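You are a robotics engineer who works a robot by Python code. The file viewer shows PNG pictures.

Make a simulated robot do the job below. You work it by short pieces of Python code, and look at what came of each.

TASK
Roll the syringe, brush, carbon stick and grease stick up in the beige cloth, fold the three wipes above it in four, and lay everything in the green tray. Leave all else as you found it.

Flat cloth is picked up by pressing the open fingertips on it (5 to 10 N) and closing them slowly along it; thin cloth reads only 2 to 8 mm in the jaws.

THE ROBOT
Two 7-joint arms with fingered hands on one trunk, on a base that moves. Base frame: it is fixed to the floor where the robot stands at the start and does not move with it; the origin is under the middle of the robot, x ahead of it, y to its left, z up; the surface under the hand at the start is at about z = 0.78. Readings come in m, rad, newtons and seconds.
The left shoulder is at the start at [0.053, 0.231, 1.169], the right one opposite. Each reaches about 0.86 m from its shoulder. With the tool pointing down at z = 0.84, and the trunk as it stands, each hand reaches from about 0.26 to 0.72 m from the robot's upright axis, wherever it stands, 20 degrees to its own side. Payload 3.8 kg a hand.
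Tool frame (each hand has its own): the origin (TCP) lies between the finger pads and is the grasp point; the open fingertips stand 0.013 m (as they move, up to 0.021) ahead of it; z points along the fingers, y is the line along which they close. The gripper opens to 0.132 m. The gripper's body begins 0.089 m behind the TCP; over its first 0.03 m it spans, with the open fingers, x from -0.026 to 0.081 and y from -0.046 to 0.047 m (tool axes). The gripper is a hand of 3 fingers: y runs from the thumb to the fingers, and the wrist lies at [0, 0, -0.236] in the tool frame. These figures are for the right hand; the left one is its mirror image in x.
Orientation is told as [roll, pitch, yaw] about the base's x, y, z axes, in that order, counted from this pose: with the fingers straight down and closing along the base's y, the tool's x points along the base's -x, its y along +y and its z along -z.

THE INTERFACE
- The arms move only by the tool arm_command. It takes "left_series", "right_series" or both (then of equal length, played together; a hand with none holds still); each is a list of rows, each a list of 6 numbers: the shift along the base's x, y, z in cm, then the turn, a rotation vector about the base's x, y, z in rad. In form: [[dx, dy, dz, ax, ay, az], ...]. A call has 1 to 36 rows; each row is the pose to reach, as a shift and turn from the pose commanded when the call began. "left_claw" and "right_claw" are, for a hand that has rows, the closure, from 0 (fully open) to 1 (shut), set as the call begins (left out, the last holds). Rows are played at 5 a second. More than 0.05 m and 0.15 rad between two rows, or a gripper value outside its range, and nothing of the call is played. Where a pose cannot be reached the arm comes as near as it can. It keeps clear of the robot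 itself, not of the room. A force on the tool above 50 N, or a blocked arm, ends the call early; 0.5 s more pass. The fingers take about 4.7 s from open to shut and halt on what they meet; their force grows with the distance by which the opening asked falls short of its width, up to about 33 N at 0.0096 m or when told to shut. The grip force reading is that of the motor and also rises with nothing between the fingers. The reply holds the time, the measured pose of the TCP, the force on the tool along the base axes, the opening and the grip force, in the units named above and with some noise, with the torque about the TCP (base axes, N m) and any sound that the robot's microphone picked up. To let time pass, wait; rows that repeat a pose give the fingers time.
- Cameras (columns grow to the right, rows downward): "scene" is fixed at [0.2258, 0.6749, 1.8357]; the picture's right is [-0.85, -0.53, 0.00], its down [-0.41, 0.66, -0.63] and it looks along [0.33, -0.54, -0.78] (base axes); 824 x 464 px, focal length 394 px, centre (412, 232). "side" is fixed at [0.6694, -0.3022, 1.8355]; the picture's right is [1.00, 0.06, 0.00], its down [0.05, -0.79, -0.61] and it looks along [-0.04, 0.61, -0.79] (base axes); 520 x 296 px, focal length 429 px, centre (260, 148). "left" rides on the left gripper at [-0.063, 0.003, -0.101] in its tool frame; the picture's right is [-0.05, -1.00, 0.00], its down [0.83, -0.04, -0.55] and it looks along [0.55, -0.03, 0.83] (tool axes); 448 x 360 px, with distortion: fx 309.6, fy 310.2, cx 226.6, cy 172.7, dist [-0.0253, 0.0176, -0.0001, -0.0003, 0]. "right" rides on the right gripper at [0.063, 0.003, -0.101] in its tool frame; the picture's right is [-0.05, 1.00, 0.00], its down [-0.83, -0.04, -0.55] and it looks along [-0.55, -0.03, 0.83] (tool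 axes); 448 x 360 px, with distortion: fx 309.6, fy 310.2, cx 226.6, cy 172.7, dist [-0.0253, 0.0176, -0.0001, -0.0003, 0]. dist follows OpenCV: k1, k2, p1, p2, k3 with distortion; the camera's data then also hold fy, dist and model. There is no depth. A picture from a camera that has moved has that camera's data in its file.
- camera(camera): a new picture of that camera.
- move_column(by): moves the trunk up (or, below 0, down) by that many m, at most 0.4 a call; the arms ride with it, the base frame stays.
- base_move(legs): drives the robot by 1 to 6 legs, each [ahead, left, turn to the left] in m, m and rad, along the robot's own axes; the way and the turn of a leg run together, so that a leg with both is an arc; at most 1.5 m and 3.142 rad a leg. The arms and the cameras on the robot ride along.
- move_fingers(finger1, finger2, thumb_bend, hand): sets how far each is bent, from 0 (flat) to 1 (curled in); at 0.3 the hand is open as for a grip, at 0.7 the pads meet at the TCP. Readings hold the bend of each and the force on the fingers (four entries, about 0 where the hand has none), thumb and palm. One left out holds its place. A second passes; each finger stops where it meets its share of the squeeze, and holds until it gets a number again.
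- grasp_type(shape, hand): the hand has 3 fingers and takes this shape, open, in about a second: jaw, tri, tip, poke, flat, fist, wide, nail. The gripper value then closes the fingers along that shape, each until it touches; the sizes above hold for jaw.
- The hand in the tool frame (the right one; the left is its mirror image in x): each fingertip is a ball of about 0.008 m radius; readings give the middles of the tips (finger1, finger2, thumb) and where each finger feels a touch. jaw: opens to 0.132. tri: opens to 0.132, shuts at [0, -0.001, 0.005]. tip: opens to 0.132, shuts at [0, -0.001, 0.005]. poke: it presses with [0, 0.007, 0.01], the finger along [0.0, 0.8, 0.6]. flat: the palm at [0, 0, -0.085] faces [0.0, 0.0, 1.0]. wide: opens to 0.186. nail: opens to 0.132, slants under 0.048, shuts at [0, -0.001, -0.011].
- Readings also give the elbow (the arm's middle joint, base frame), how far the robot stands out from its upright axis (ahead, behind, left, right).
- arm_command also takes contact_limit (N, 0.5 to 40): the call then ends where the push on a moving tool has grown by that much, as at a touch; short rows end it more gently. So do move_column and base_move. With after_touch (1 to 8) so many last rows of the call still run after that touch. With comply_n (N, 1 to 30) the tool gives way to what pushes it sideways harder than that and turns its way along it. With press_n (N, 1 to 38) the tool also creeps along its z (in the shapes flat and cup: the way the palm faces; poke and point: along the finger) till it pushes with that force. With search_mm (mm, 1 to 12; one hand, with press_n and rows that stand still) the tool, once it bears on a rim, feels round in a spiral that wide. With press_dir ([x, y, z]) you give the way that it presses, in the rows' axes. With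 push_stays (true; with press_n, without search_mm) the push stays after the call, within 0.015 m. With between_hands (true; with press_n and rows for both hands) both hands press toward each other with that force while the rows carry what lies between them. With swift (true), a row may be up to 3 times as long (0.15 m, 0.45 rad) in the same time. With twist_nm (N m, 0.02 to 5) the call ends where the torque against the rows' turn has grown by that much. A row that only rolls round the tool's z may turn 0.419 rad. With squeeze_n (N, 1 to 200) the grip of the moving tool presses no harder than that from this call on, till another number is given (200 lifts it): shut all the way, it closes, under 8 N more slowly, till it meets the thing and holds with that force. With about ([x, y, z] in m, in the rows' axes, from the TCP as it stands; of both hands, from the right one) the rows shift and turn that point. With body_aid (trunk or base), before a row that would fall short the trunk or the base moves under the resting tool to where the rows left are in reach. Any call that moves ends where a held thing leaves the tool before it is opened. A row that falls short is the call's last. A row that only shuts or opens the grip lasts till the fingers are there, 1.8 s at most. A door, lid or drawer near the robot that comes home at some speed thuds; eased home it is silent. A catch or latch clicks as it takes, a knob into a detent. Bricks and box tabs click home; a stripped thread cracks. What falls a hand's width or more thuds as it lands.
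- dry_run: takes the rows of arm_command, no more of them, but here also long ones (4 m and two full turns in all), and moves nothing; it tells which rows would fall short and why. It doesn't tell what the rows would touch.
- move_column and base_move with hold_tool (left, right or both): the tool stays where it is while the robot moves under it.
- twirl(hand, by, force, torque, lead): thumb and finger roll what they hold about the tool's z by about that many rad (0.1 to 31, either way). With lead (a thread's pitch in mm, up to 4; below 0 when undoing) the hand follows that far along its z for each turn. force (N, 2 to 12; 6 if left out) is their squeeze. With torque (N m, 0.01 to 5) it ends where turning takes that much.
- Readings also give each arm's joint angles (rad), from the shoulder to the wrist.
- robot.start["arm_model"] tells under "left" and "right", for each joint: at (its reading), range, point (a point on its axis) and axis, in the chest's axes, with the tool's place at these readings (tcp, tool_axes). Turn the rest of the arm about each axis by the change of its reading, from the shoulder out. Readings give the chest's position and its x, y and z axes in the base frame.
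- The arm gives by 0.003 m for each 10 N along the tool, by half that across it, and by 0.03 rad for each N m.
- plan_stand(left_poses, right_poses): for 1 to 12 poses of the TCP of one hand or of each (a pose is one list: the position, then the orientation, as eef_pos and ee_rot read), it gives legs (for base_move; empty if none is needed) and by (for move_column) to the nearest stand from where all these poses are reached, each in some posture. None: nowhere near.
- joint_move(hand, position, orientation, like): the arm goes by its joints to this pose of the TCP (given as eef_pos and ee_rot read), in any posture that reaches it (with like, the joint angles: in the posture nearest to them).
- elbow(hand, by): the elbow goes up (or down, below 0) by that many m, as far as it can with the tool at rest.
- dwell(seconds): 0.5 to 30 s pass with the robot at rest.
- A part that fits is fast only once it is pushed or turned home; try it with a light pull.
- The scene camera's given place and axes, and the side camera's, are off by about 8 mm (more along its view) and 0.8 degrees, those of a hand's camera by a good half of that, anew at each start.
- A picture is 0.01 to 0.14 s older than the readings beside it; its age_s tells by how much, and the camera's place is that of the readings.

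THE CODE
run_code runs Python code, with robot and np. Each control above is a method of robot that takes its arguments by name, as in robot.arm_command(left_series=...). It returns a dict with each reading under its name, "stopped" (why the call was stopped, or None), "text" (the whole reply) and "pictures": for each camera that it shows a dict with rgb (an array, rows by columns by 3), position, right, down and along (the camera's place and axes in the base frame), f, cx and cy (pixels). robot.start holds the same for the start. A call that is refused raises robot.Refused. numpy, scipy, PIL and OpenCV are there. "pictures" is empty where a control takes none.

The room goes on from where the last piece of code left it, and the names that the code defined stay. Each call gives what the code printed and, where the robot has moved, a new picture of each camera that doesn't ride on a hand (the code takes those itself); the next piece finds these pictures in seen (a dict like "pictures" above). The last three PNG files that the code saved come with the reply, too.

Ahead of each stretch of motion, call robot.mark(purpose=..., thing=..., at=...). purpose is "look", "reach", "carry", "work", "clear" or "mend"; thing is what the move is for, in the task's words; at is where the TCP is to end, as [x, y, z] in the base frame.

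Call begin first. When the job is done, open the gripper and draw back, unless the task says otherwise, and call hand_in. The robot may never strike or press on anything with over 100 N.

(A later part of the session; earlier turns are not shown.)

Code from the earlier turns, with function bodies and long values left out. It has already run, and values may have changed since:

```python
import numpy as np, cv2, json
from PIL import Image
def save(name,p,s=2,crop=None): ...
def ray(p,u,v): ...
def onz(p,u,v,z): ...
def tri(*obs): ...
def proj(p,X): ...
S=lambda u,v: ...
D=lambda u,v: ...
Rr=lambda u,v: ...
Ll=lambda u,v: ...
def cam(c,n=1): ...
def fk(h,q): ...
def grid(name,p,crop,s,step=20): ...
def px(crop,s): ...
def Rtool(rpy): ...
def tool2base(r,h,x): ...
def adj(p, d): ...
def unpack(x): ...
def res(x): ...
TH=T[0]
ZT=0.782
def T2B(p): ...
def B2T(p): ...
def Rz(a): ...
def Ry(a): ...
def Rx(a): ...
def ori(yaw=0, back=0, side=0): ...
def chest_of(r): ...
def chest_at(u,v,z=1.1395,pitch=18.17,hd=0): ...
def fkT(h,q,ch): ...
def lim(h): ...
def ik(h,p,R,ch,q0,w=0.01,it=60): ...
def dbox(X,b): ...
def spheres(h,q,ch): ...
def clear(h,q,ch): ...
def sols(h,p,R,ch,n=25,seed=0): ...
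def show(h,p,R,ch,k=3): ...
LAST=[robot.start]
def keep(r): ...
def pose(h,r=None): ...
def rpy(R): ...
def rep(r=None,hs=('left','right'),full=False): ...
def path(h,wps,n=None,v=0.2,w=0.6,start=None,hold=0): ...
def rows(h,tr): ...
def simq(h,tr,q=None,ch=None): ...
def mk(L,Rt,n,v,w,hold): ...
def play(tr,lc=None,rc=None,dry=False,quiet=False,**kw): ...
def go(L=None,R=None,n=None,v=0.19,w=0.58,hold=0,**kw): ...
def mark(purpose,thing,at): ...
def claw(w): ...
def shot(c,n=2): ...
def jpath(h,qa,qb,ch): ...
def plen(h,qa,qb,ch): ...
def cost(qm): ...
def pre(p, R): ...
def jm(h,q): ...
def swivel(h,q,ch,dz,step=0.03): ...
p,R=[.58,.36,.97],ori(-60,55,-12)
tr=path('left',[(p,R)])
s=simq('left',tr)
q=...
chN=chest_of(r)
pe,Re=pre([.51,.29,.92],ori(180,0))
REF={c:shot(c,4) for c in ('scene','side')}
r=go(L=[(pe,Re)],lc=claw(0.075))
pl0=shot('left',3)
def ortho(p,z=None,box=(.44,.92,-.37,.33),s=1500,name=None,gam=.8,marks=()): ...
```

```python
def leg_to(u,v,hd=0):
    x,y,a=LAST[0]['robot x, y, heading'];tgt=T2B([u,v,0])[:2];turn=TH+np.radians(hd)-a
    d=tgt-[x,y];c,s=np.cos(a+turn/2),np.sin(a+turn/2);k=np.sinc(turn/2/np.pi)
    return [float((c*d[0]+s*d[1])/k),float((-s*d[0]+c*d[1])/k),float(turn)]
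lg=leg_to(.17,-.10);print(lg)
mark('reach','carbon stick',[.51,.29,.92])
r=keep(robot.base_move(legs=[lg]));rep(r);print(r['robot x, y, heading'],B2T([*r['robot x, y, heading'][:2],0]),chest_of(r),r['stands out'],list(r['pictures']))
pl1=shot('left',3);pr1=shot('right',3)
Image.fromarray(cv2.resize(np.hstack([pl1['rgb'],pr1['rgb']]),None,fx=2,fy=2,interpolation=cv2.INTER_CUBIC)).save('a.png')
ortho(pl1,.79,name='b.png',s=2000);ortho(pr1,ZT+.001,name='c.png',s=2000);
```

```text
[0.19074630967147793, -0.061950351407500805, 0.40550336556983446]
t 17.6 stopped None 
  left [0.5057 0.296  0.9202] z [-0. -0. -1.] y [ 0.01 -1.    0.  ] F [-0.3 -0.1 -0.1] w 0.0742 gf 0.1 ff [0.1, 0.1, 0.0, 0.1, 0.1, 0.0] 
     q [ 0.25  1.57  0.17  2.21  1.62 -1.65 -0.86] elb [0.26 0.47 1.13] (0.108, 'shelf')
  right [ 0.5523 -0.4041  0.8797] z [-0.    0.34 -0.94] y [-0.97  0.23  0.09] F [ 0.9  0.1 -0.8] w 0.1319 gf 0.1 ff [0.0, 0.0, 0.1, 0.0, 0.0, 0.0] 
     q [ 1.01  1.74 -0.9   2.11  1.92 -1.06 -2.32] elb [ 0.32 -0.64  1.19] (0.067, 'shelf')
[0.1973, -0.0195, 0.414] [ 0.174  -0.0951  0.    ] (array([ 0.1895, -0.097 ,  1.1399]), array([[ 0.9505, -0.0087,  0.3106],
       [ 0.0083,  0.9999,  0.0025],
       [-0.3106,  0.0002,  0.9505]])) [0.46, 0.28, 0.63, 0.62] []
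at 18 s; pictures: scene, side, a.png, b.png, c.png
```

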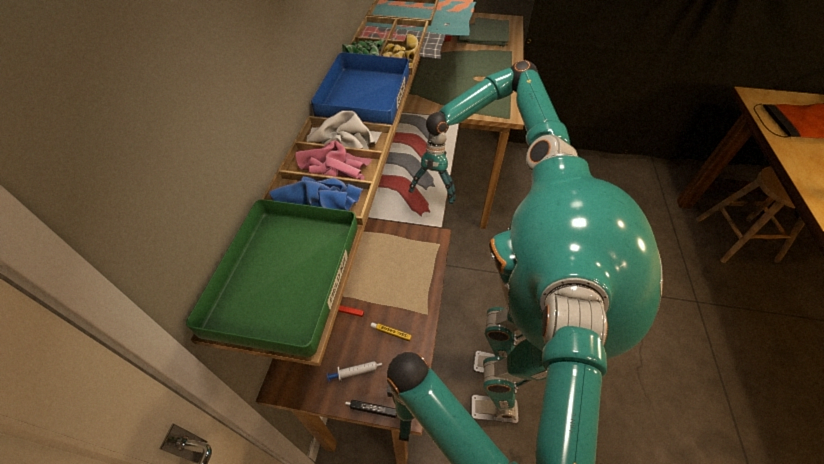

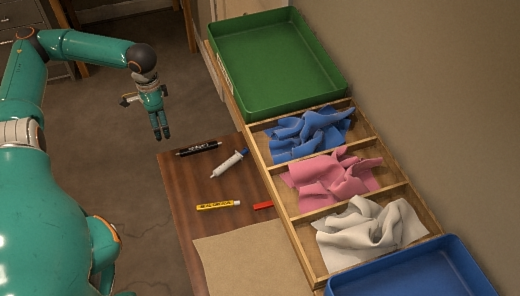

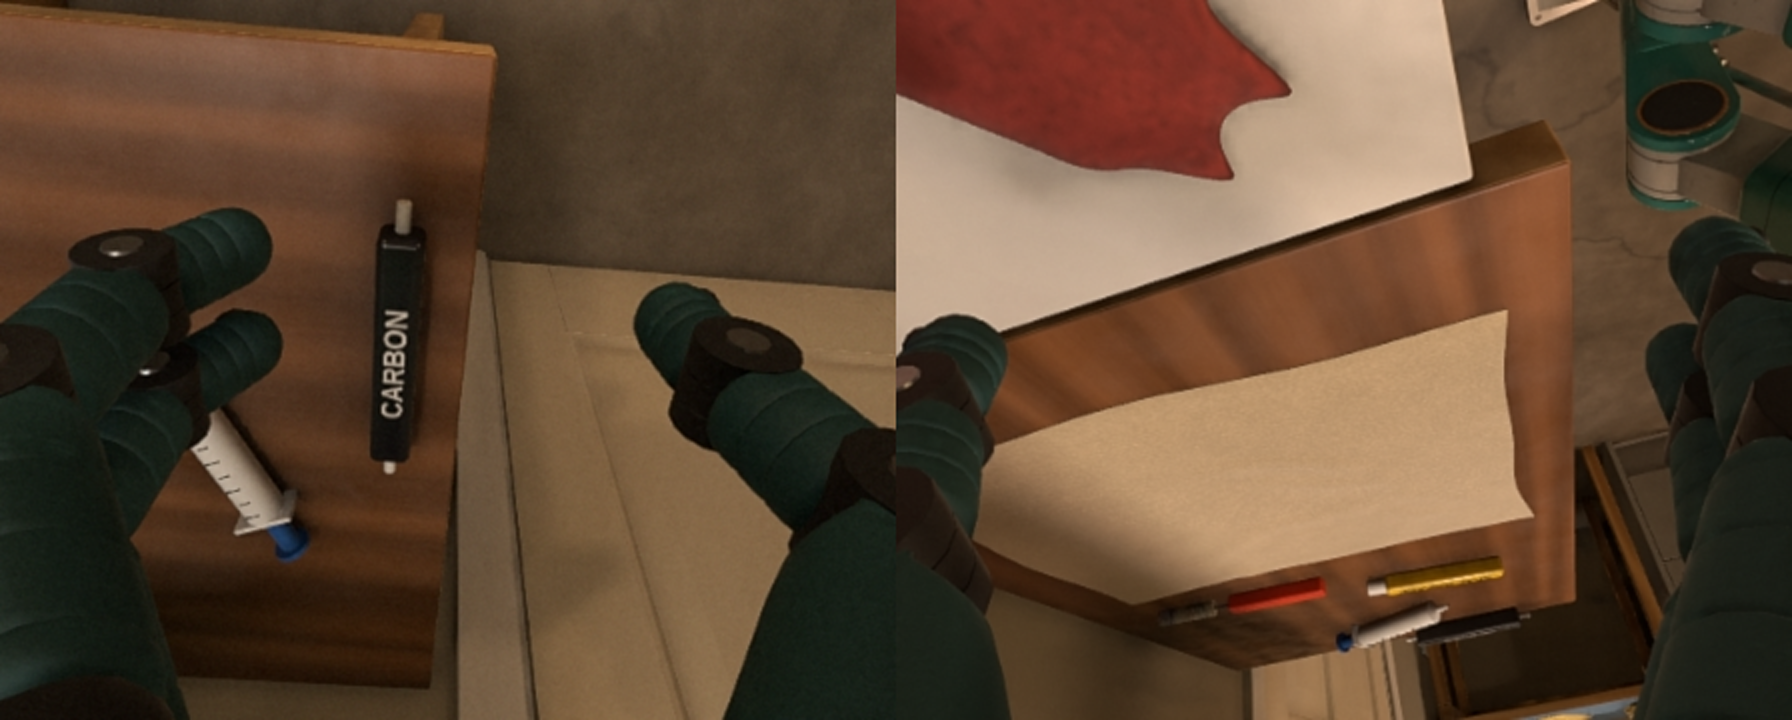

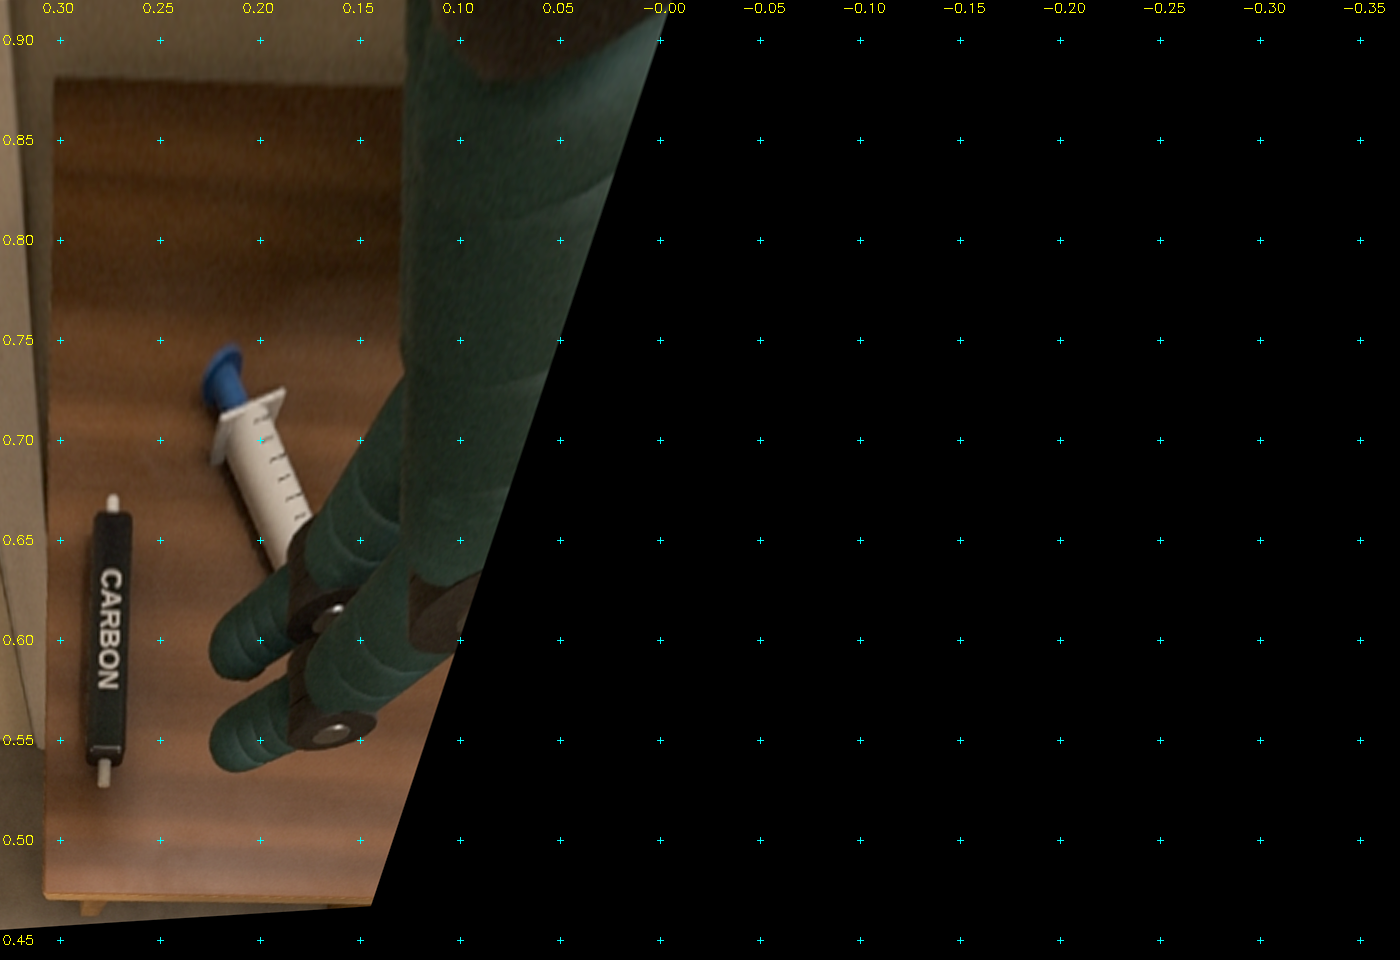

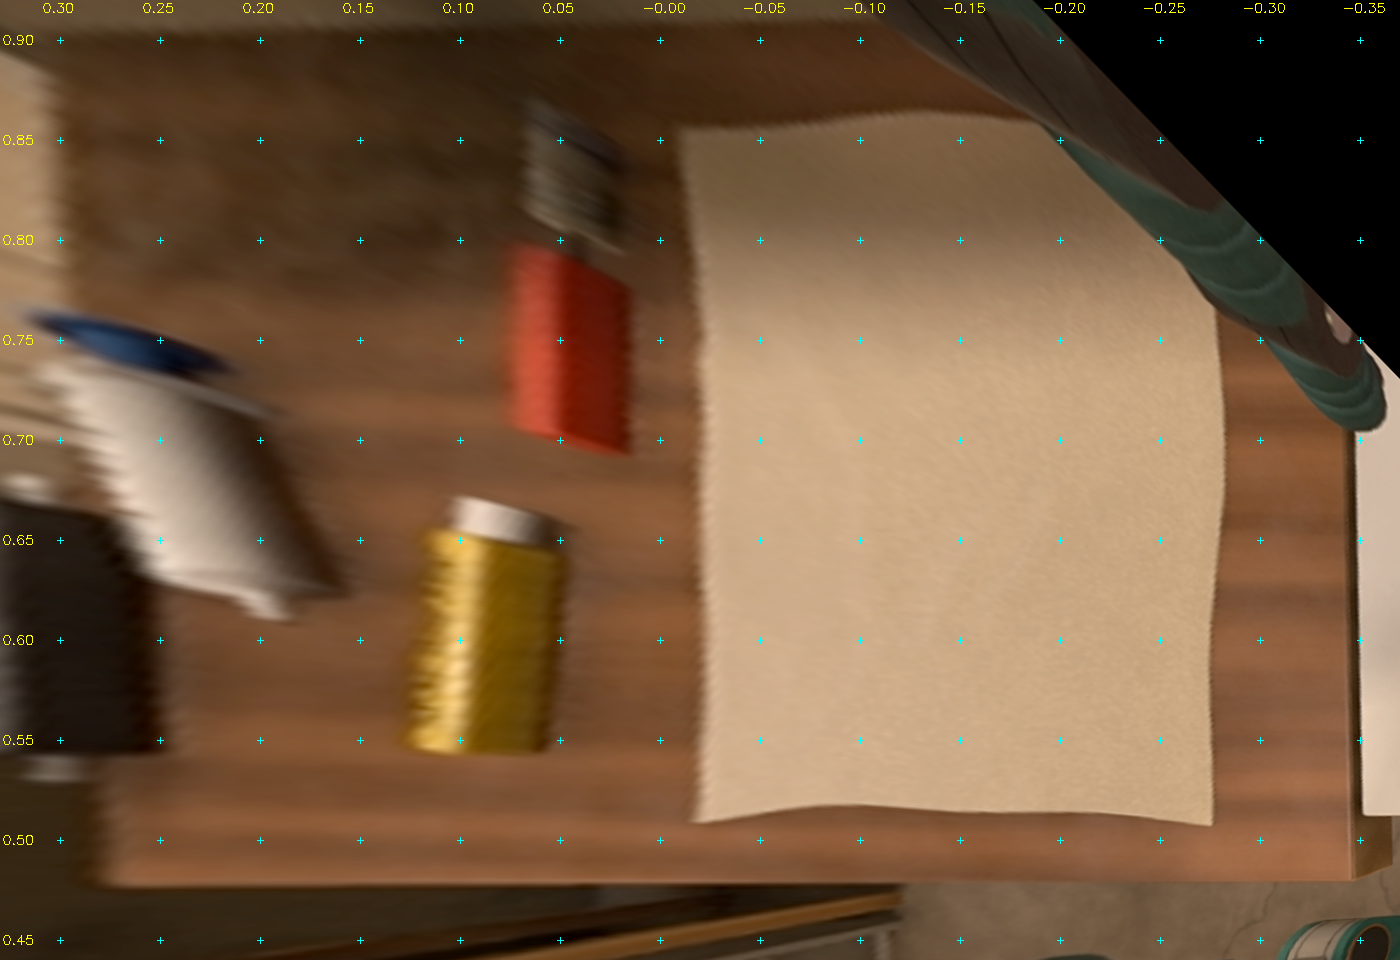

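```python
print(LAST[0]['left_fingertips'])
Rc=ori(178.5)
mark('reach','carbon stick',[.598,.2755,.80])
r=go(L=[([.585,.278,.865],Rc),([.598,.2755,.812],Rc)],lc=claw(.036),v=.15)
print(r['left_fingertips'])
p=shot('left',2);grid('a.png',p,(0,0,448,360),2)
ortho(p,.797,box=(.5,.7,.18,.34),s=4000,name='b.png',marks=[pose('left')[0]]);
```

```text
[[-0.0119, 0.0441, 0.005], [0.0122, 0.0447, 0.0043], [0.0, -0.0462, 0.0037]]
t 19.4 stopped None 
  left [0.5981 0.2759 0.8126] z [ 0. -0. -1.] y [-0.03 -1.    0.  ] F [-0.4 -0.  -0.2] w 0.0362 gf 0.0 ff [0.0, 0.0, 0.0, 0.0, 0.0, 0.0] 
     q [ 0.71  1.26 -0.43  1.9   1.29 -1.61 -0.96] elb [0.34 0.43 1.04] (0.062, 'shelf')
  >> left joints allow a turn about the tool's z of: [2.094, -4.014]
[[-0.0119, 0.025, 0.0044], [0.0118, 0.0249, 0.0053], [-0.0005, -0.0277, 0.0042]]
at 19 s; pictures: scene, side, a.png, b.png
```

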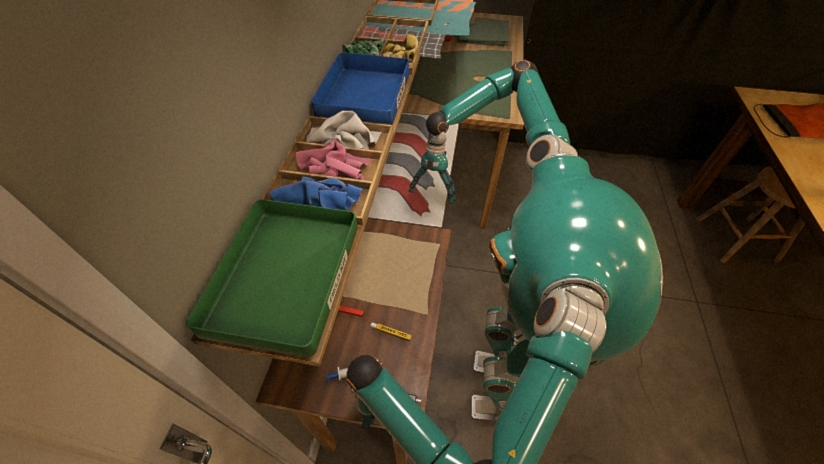

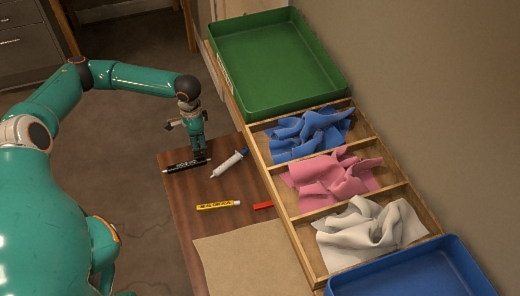

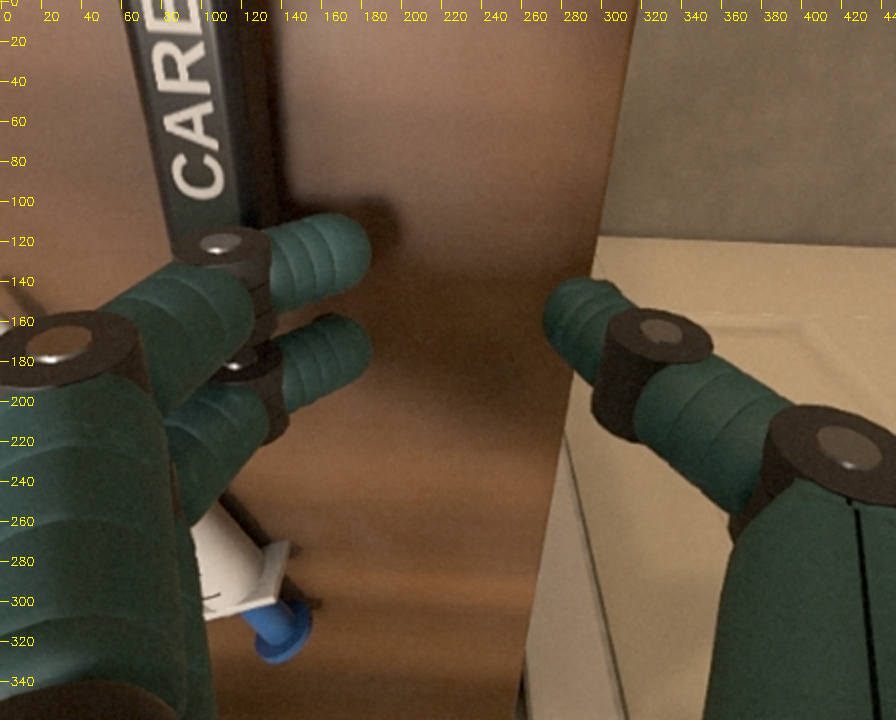

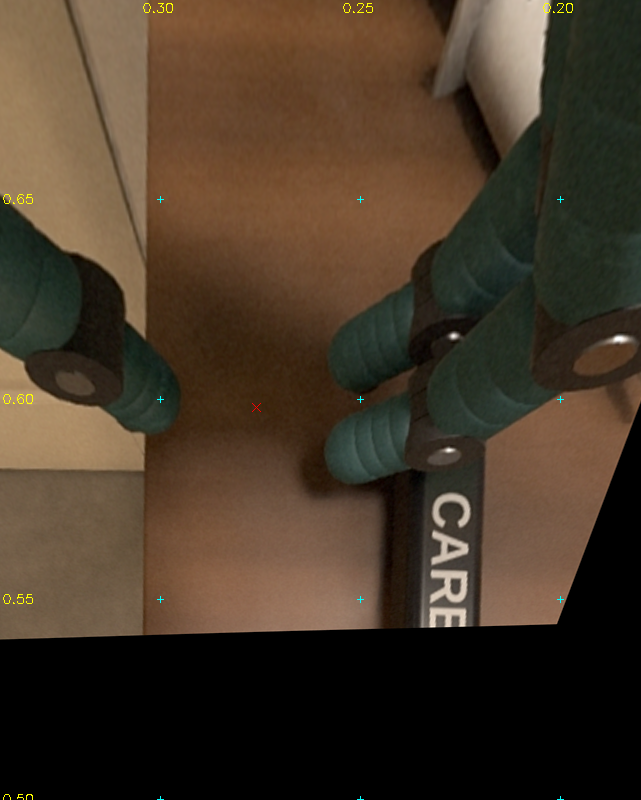

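```python
ps=shot('side',4);psc=shot('scene',3)
a=ortho(ps,.792,box=(.44,.80,-.03,.34),s=2500);b=ortho(REF['side'],.792,box=(.44,.80,-.03,.34),s=2500)
Image.fromarray(np.hstack([b,a])).save('a.png')
grid('b.png',ps,(130,90,290,230),6)
print(LAST[0]['text'])
```

```text
t: 19.4
left_eef_pos: [0.4427, 0.4877, 0.8126]
left_ee_rot: [0.0, 0.004, -2.766]
left_force: [-0.4, -0.2, -0.2]
left_wrist_torque: [0.05, -0.06, 0.01]
left_grip_width: 0.0362
left_grasp_force: 0.0
left_shape: jaw
left_bend: [0.6, 0.6, 0.59]
left_finger forces: [0.0, 0.0, 0.0, 0.0, 0.0, 0.0]
left_fingertips: [[-0.0119, 0.025, 0.0044], [0.0118, 0.0249, 0.0053], [-0.0005, -0.0277, 0.0042]]
left_joint angles: [0.707, 1.265, -0.428, 1.902, 1.288, -1.613, -0.958]
left_elbow: [0.1459, 0.53, 1.0441]
right_eef_pos: [0.6661, -0.1564, 0.88]
right_ee_rot: [0.094, -0.337, 1.705]
right_force: [0.6, 0.5, -0.7]
right_wrist_torque: [-0.05, 0.12, 0.04]
right_grip_width: 0.1319
right_grasp_force: 0.1
right_shape: jaw
right_bend: [0.3, 0.3, 0.3]
right_finger forces: [0.0, 0.1, 0.0, 0.0, 0.1, 0.1]
right_fingertips: [[0.0118, 0.0741, 0.0047], [-0.0122, 0.074, 0.0048], [-0.0002, -0.0748, 0.0038]]
right_joint angles: [1.007, 1.745, -0.904, 2.112, 1.916, -1.061, -2.318]
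right_elbow: [0.543, -0.4699, 1.19]
left joints allow a turn about the tool's z of: [2.094, -4.014]
trunk travel left (down, up): [-0.436, 0.046]
robot x, y, heading: [0.1977, -0.0195, 0.414]
stands out: [0.48, 0.28, 0.6, 0.62]
chest position: [0.2118, -0.0155, 1.14]
chest axes: [[0.8719, 0.3795, -0.3095], [-0.3991, 0.9169, 0.0001], [0.2839, 0.1235, 0.9509]]
at 19 s; pictures: a.png, b.png
```

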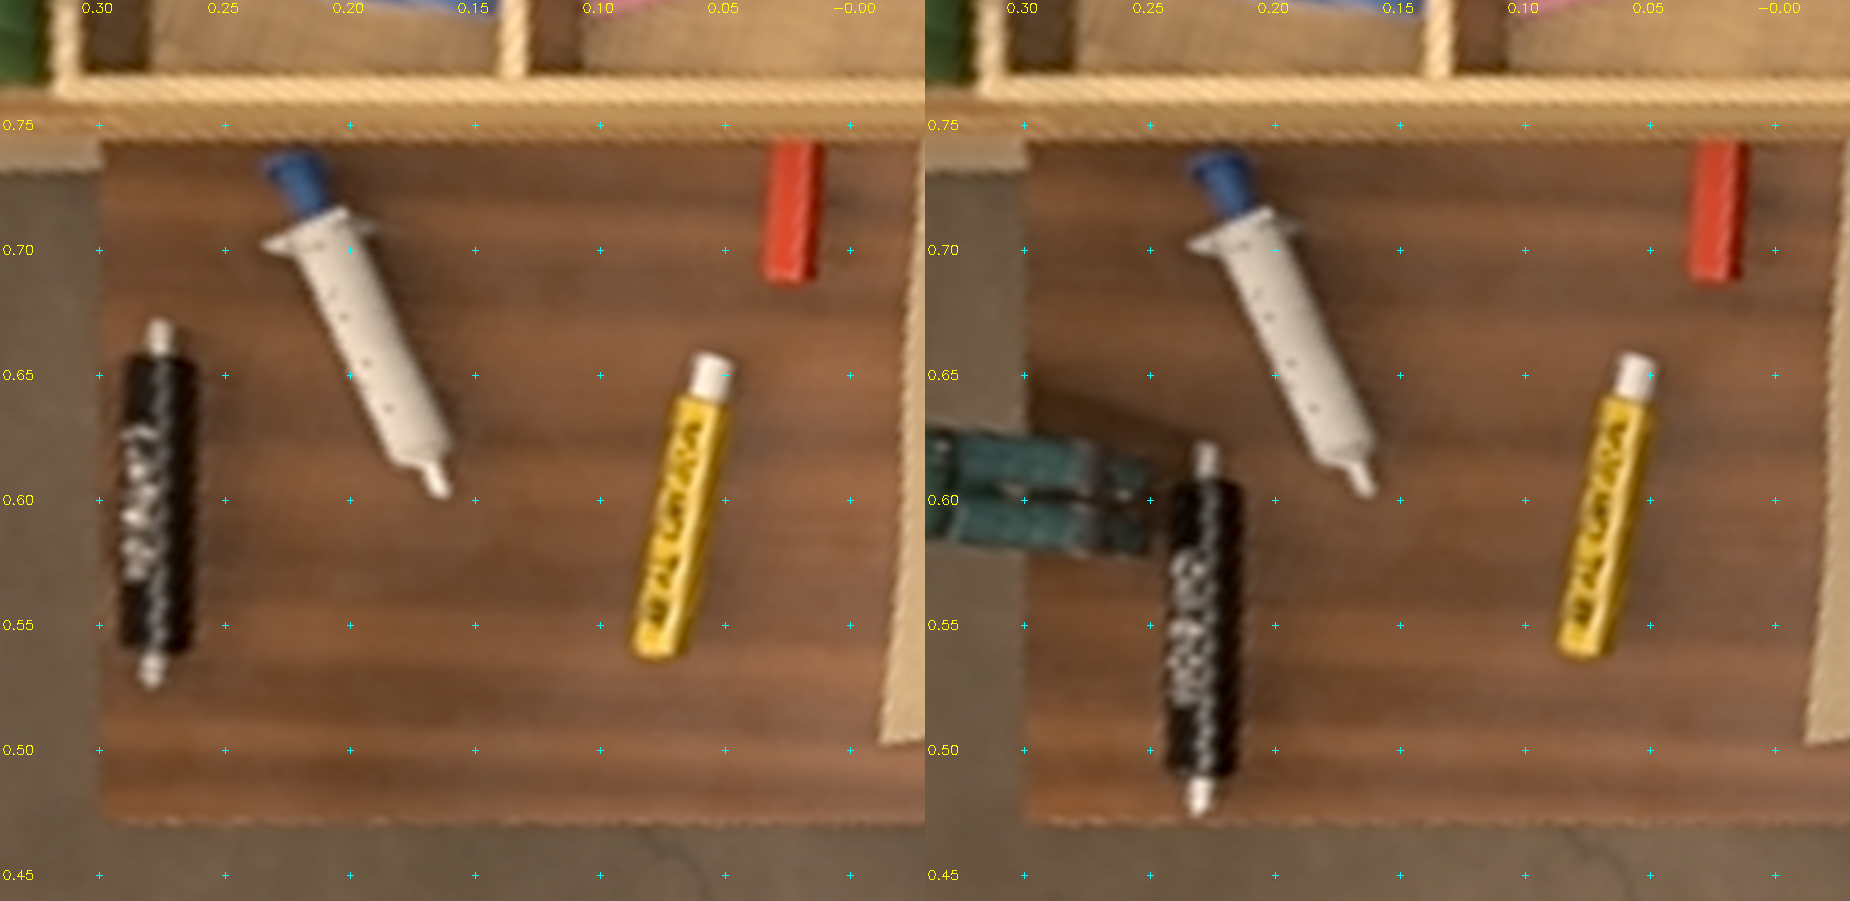

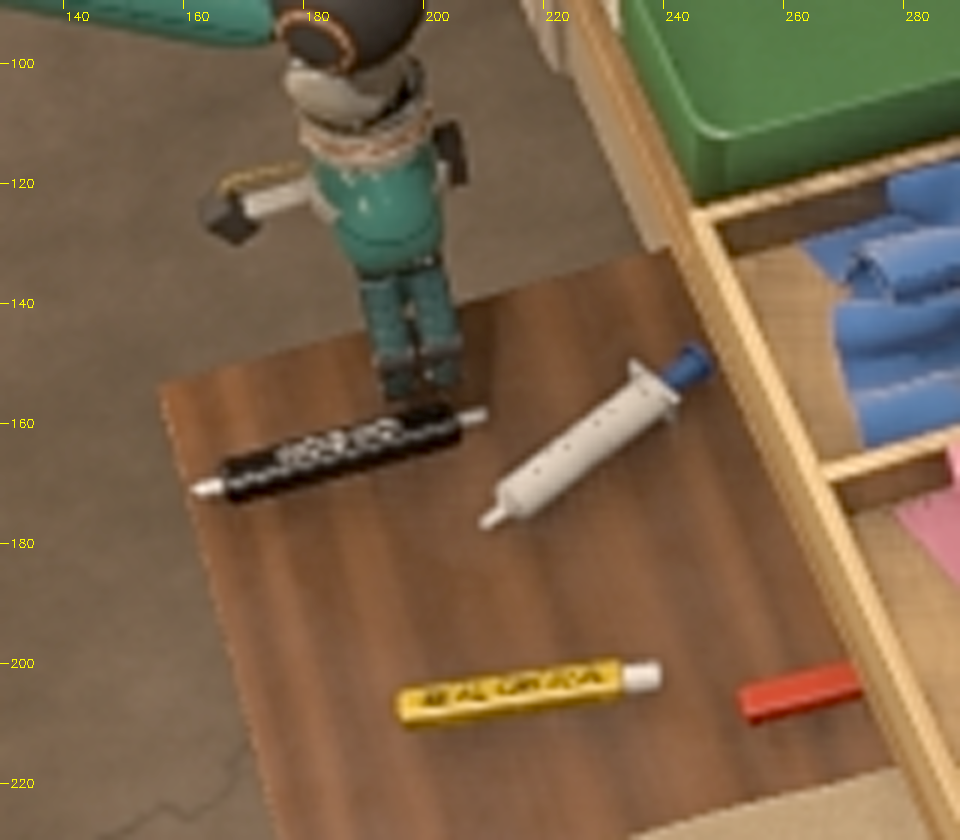

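```python
mark('mend','carbon stick',[.549,.2265,.80])
r=go(L=[([.590,.268,.83],Rc),([.555,.232,.83],Rc),([.549,.2265,.812],Rc)],v=.12)
p=shot('left',2);grid('a.png',p,(0,0,448,360),2)
ortho(p,.797,box=(.46,.66,.14,.30),s=4000,name='b.png',marks=[pose('left')[0]]);
```

```text
t 21.1 stopped None 
  left [0.5487 0.2261 0.8114] z [-0.  0. -1.] y [-0.03 -1.    0.  ] F [-0.2 -0.3  0.2] w 0.0354 gf 0.0 ff [0.0, 0.0, 0.0, 0.0, 0.0, 0.1] 
     q [ 0.66  1.26 -0.44  2.14  1.26 -1.64 -0.74] elb [0.33 0.43 1.04] (0.091, 'table')
  >> left joints allow a turn about the tool's z of: [2.269, -3.84]
at 21 s; pictures: scene, side, a.png, b.png
```

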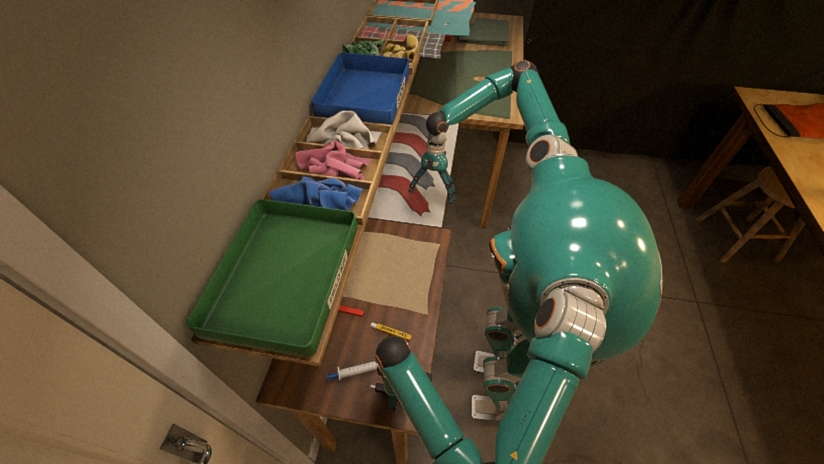

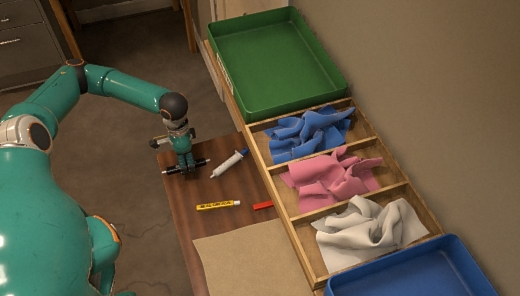

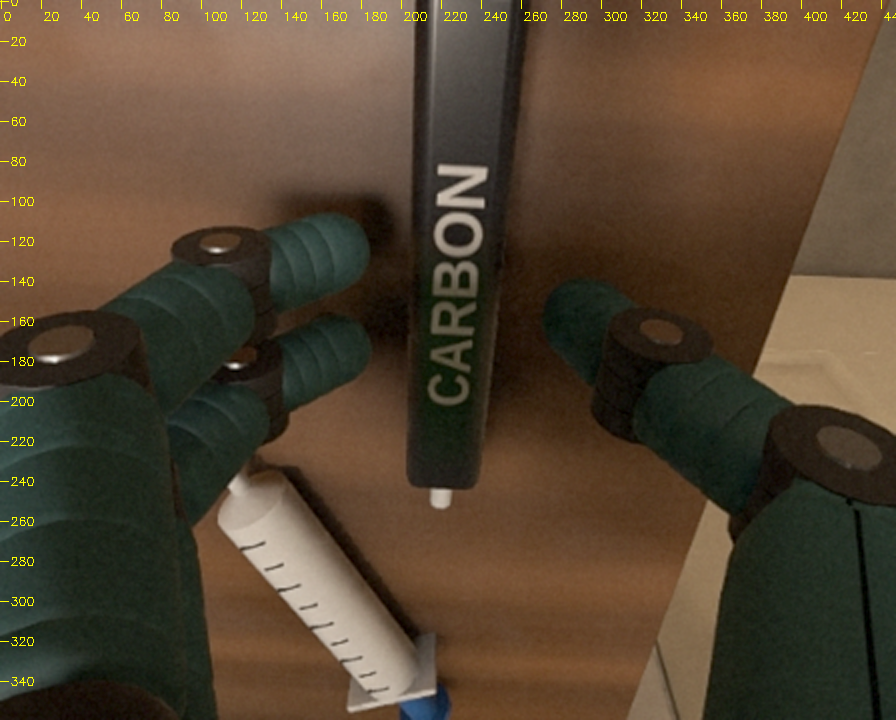

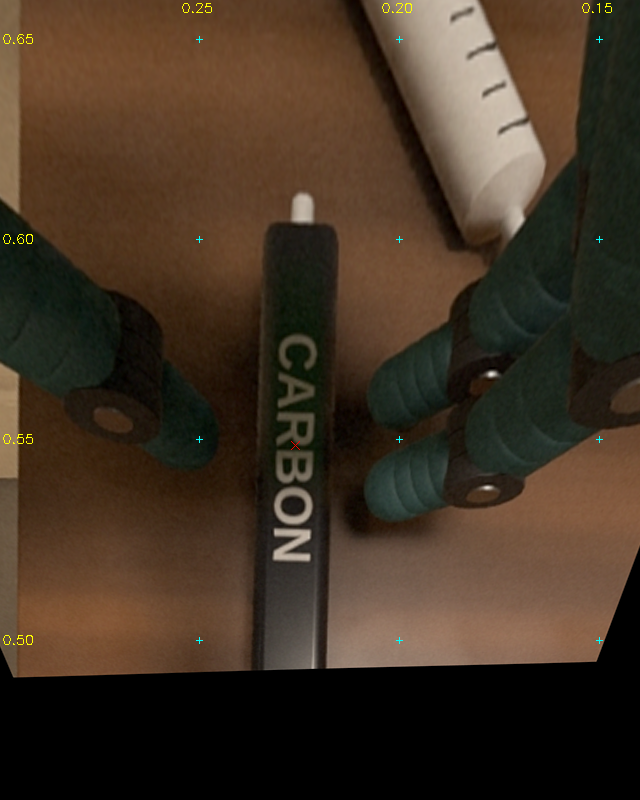

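```python
def touch(hs,dz=-.03,lim_=2.5,step=.004,back=0,d=None,**kw):
    n=int(np.ceil(abs(dz)/step));a={}
    for h in hs:
        dd=T2B(np.array([0,0,1.]) if d is None else -np.array(d,float))
        rw=[[*map(float,dd*dz*100*(i+1)/n),0,0,0] for i in range(n)]
        if back: rw.append([*map(float,dd*(dz+back)*100),0,0,0])
        a[h+'_series']=rw
    if back:a['after_touch']=1
    r=keep(robot.arm_command(**a,contact_limit=lim_,**kw));rep(r,hs);return r
def grip(lc=None,rc=None,n=1,**kw):
    a={}
    if lc is not None:a.update(left_series=[[0]*6]*n,left_claw=float(lc))
    if rc is not None:a.update(right_series=[[0]*6]*n,right_claw=float(rc))
    r=keep(robot.arm_command(**a,**kw));rep(r,[h for h,c in(('left',lc),('right',rc)) if c is not None]);return r
r=touch(['left'],-.026,back=.002)
```

```text
t 23.2 stopped None 
  left [0.5477 0.2257 0.7982] z [-0. -0. -1.] y [-0.03 -1.    0.  ] F [-0.1  0.2 -0.2] w 0.0354 gf 0.0 ff [0.0, 0.0, 0.1, 0.0, 0.1, 0.1] 
     q [ 0.64  1.24 -0.46  2.13  1.24 -1.62 -0.75] elb [0.33 0.43 1.03] (0.078, 'table')
  >> left joints allow a turn about the tool's z of: [2.269, -3.84] | a touch in row 6; it went on from row 8
at 23 s; pictures: scene, side
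```

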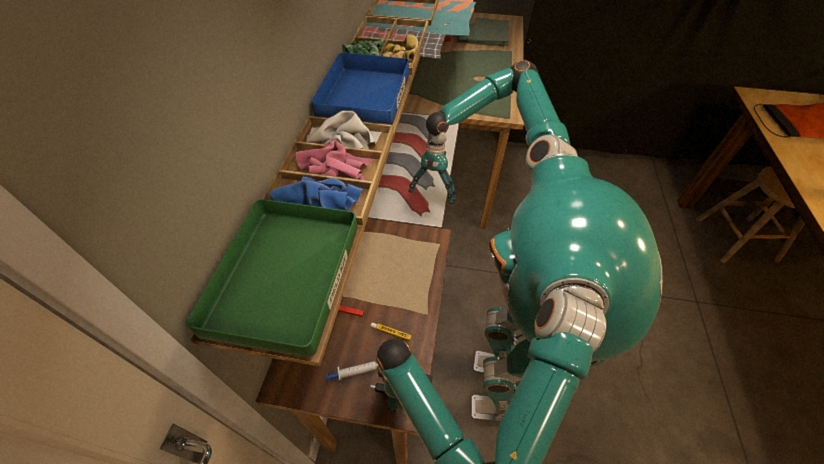

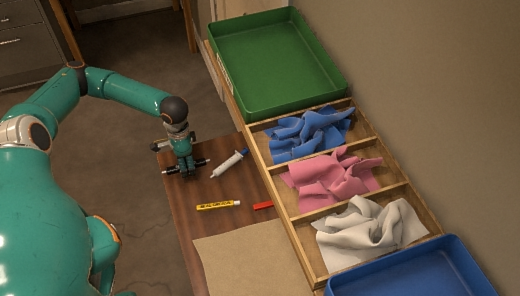

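```python
r=grip(lc=1,squeeze_n=10)
p0=pose('left')[0]
W=[(p0+[0,0,.03],Rc),([.59,.06,.845],ori(135)),([.655,-.150,.83],ori(90)),([.661,-.1615,.808],ori(90))]
print(simq('left',path('left',W)))
if .012<r['left_grip_width']<.024 and r['left_grasp_force']>4:
    mark('carry','carbon stick',[.661,-.1615,.80])
    r=go(L=W)
    p=shot('left',2);pr=shot('right',2)
    Image.fromarray(cv2.resize(np.hstack([p['rgb'],pr['rgb']]),None,fx=2,fy=2,interpolation=cv2.INTER_CUBIC)).save('a.png')
```

```text
t 24.6 stopped None 
  left [0.548  0.2259 0.7982] z [-0. -0. -1.] y [-0.03 -1.    0.  ] F [-0.1 -0.1 -0.1] w 0.0168 gf 10.6 ff [4.4, 4.4, 0.0, 0.1, 8.8, 0.1] 
     q [ 0.64  1.24 -0.46  2.13  1.23 -1.62 -0.75] elb [0.33 0.43 1.03] (0.078, 'table')
  >> left joints allow a turn about the tool's z of: [2.269, -3.84]
(array([ 1.51,  0.26, -1.05,  1.27,  1.13, -1.66, -1.93]), array([0.53, 0.11, 1.03]), (0.02, 'shelf'), np.float64(0.0001))
t 28.9 stopped None 
  left [ 0.6608 -0.1615  0.8083] z [ 0.  0. -1.] y [-1. -0.  0.] F [-0.1 -0.2 -0.1] w 0.0168 gf 10.0 ff [4.5, 4.6, 0.1, 0.0, 9.0, 0.0] 
     q [ 1.56  0.29 -1.14  1.27  1.22 -1.6  -1.9 ] elb [0.54 0.11 1.05] (0.044, 'shelf')
  >> left joints allow a turn about the tool's z of: [1.047, -5.236]
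at 29 s; pictures: scene, side, a.png
```

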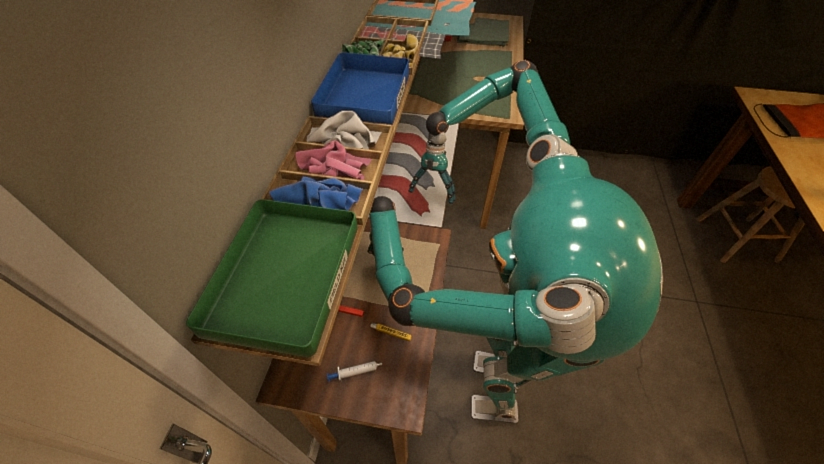

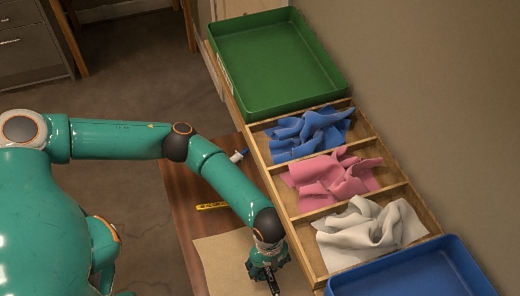

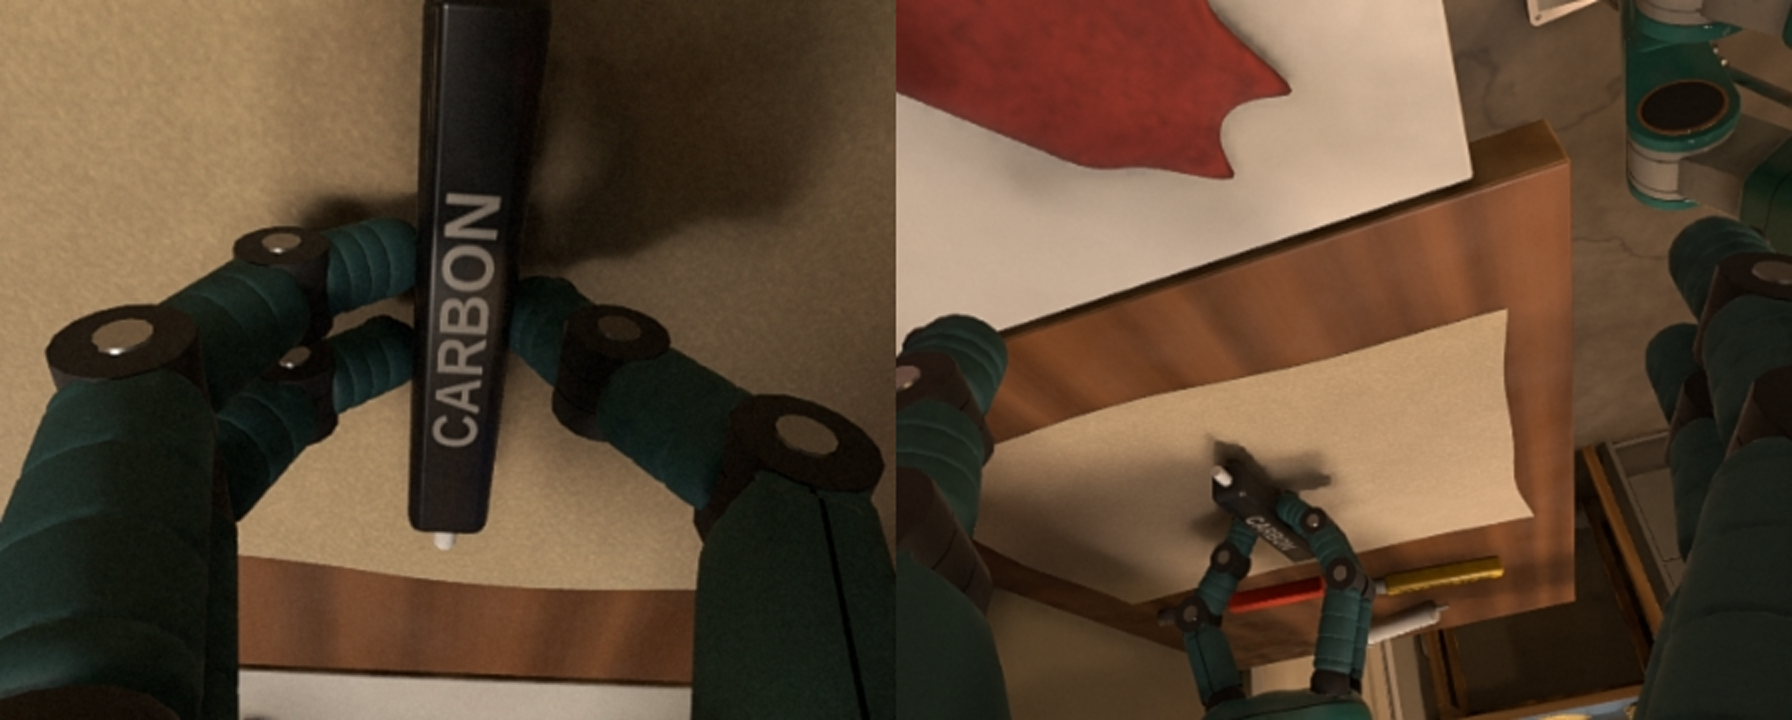

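```python
r=touch(['left'],-.014,lim_=2,step=.003)
mark('clear','carbon stick',pose('left')[0]+[0,0,.03])
r=grip(lc=claw(.033))
Rg=ori(180-9.8)
p0=pose('left')[0]
W=[(p0+[0,0,.028],ori(90)),([.62,-.04,.835],ori(130)),([.597,.060,.828],Rg),([.597,.0655,.813],Rg)]
print(simq('left',path('left',W)))
mark('reach','grease stick',[.597,.0655,.798])
r=go(L=W)
p=shot('left',2);pr=shot('right',2)
Image.fromarray(cv2.resize(np.hstack([p['rgb'],pr['rgb']]),None,fx=2,fy=2,interpolation=cv2.INTER_CUBIC)).save('a.png')
ortho(p,.794,box=(.52,.90,-.04,.16),s=3000,name='b.png',marks=[pose('left')[0]]);
```

```text
t 30.5 stopped stopped in row 5 (left hand): the force on the tool changed by as much as was asked; the commanded pose now lies on the row's line, as far along as the tool got 
  left [ 0.6615 -0.1609  0.7979] z [ 0. -0. -1.] y [-1. -0. -0.] F [-0.5 -0.4  0.5] w 0.0171 gf 10.2 ff [4.6, 4.6, 0.1, 0.0, 9.3, 0.0] 
     q [ 1.55  0.28 -1.14  1.25  1.21 -1.58 -1.91] elb [0.54 0.11 1.04] (0.054, 'shelf')
  >> left joints allow a turn about the tool's z of: [1.047, -5.585] | stopped in row 5 (left hand): the force on the tool changed by as much as was asked; the commanded pose now lies on the row's line, as far along as the tool got
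t 31.7 stopped None 
  left [ 0.6614 -0.1609  0.7977] z [ 0. -0. -1.] y [-1. -0. -0.] F [-0.5 -0.5 -0.4] w 0.0322 gf 0.1 ff [0.0, 0.0, 0.1, 0.1, 0.0, 0.1] 
     q [ 1.55  0.28 -1.14  1.25  1.21 -1.58 -1.91] elb [0.54 0.11 1.04] (0.054, 'shelf')
  >> left joints allow a turn about the tool's z of: [1.047, -5.585]
(array([ 1.14,  0.89, -0.86,  1.99,  1.2 , -1.73, -0.56]), array([0.46, 0.33, 1.01]), (0.022, 'shelf'), np.float64(0.0002))
t 35.6 stopped None 
  left [0.5965 0.0649 0.8132] z [-0.  0. -1.] y [-0.17 -0.99  0.  ] F [-0.2 -0.1  0.2] w 0.0322 gf 0.1 ff [0.0, 0.0, 0.0, 0.1, 0.1, 0.0] 
     q [ 1.18  0.92 -0.92  1.99  1.23 -1.68 -0.54] elb [0.46 0.33 1.03] (0.061, 'shelf')
  >> left joints allow a turn about the tool's z of: [2.443, -3.665]
at 36 s; pictures: scene, side, a.png, b.png
```

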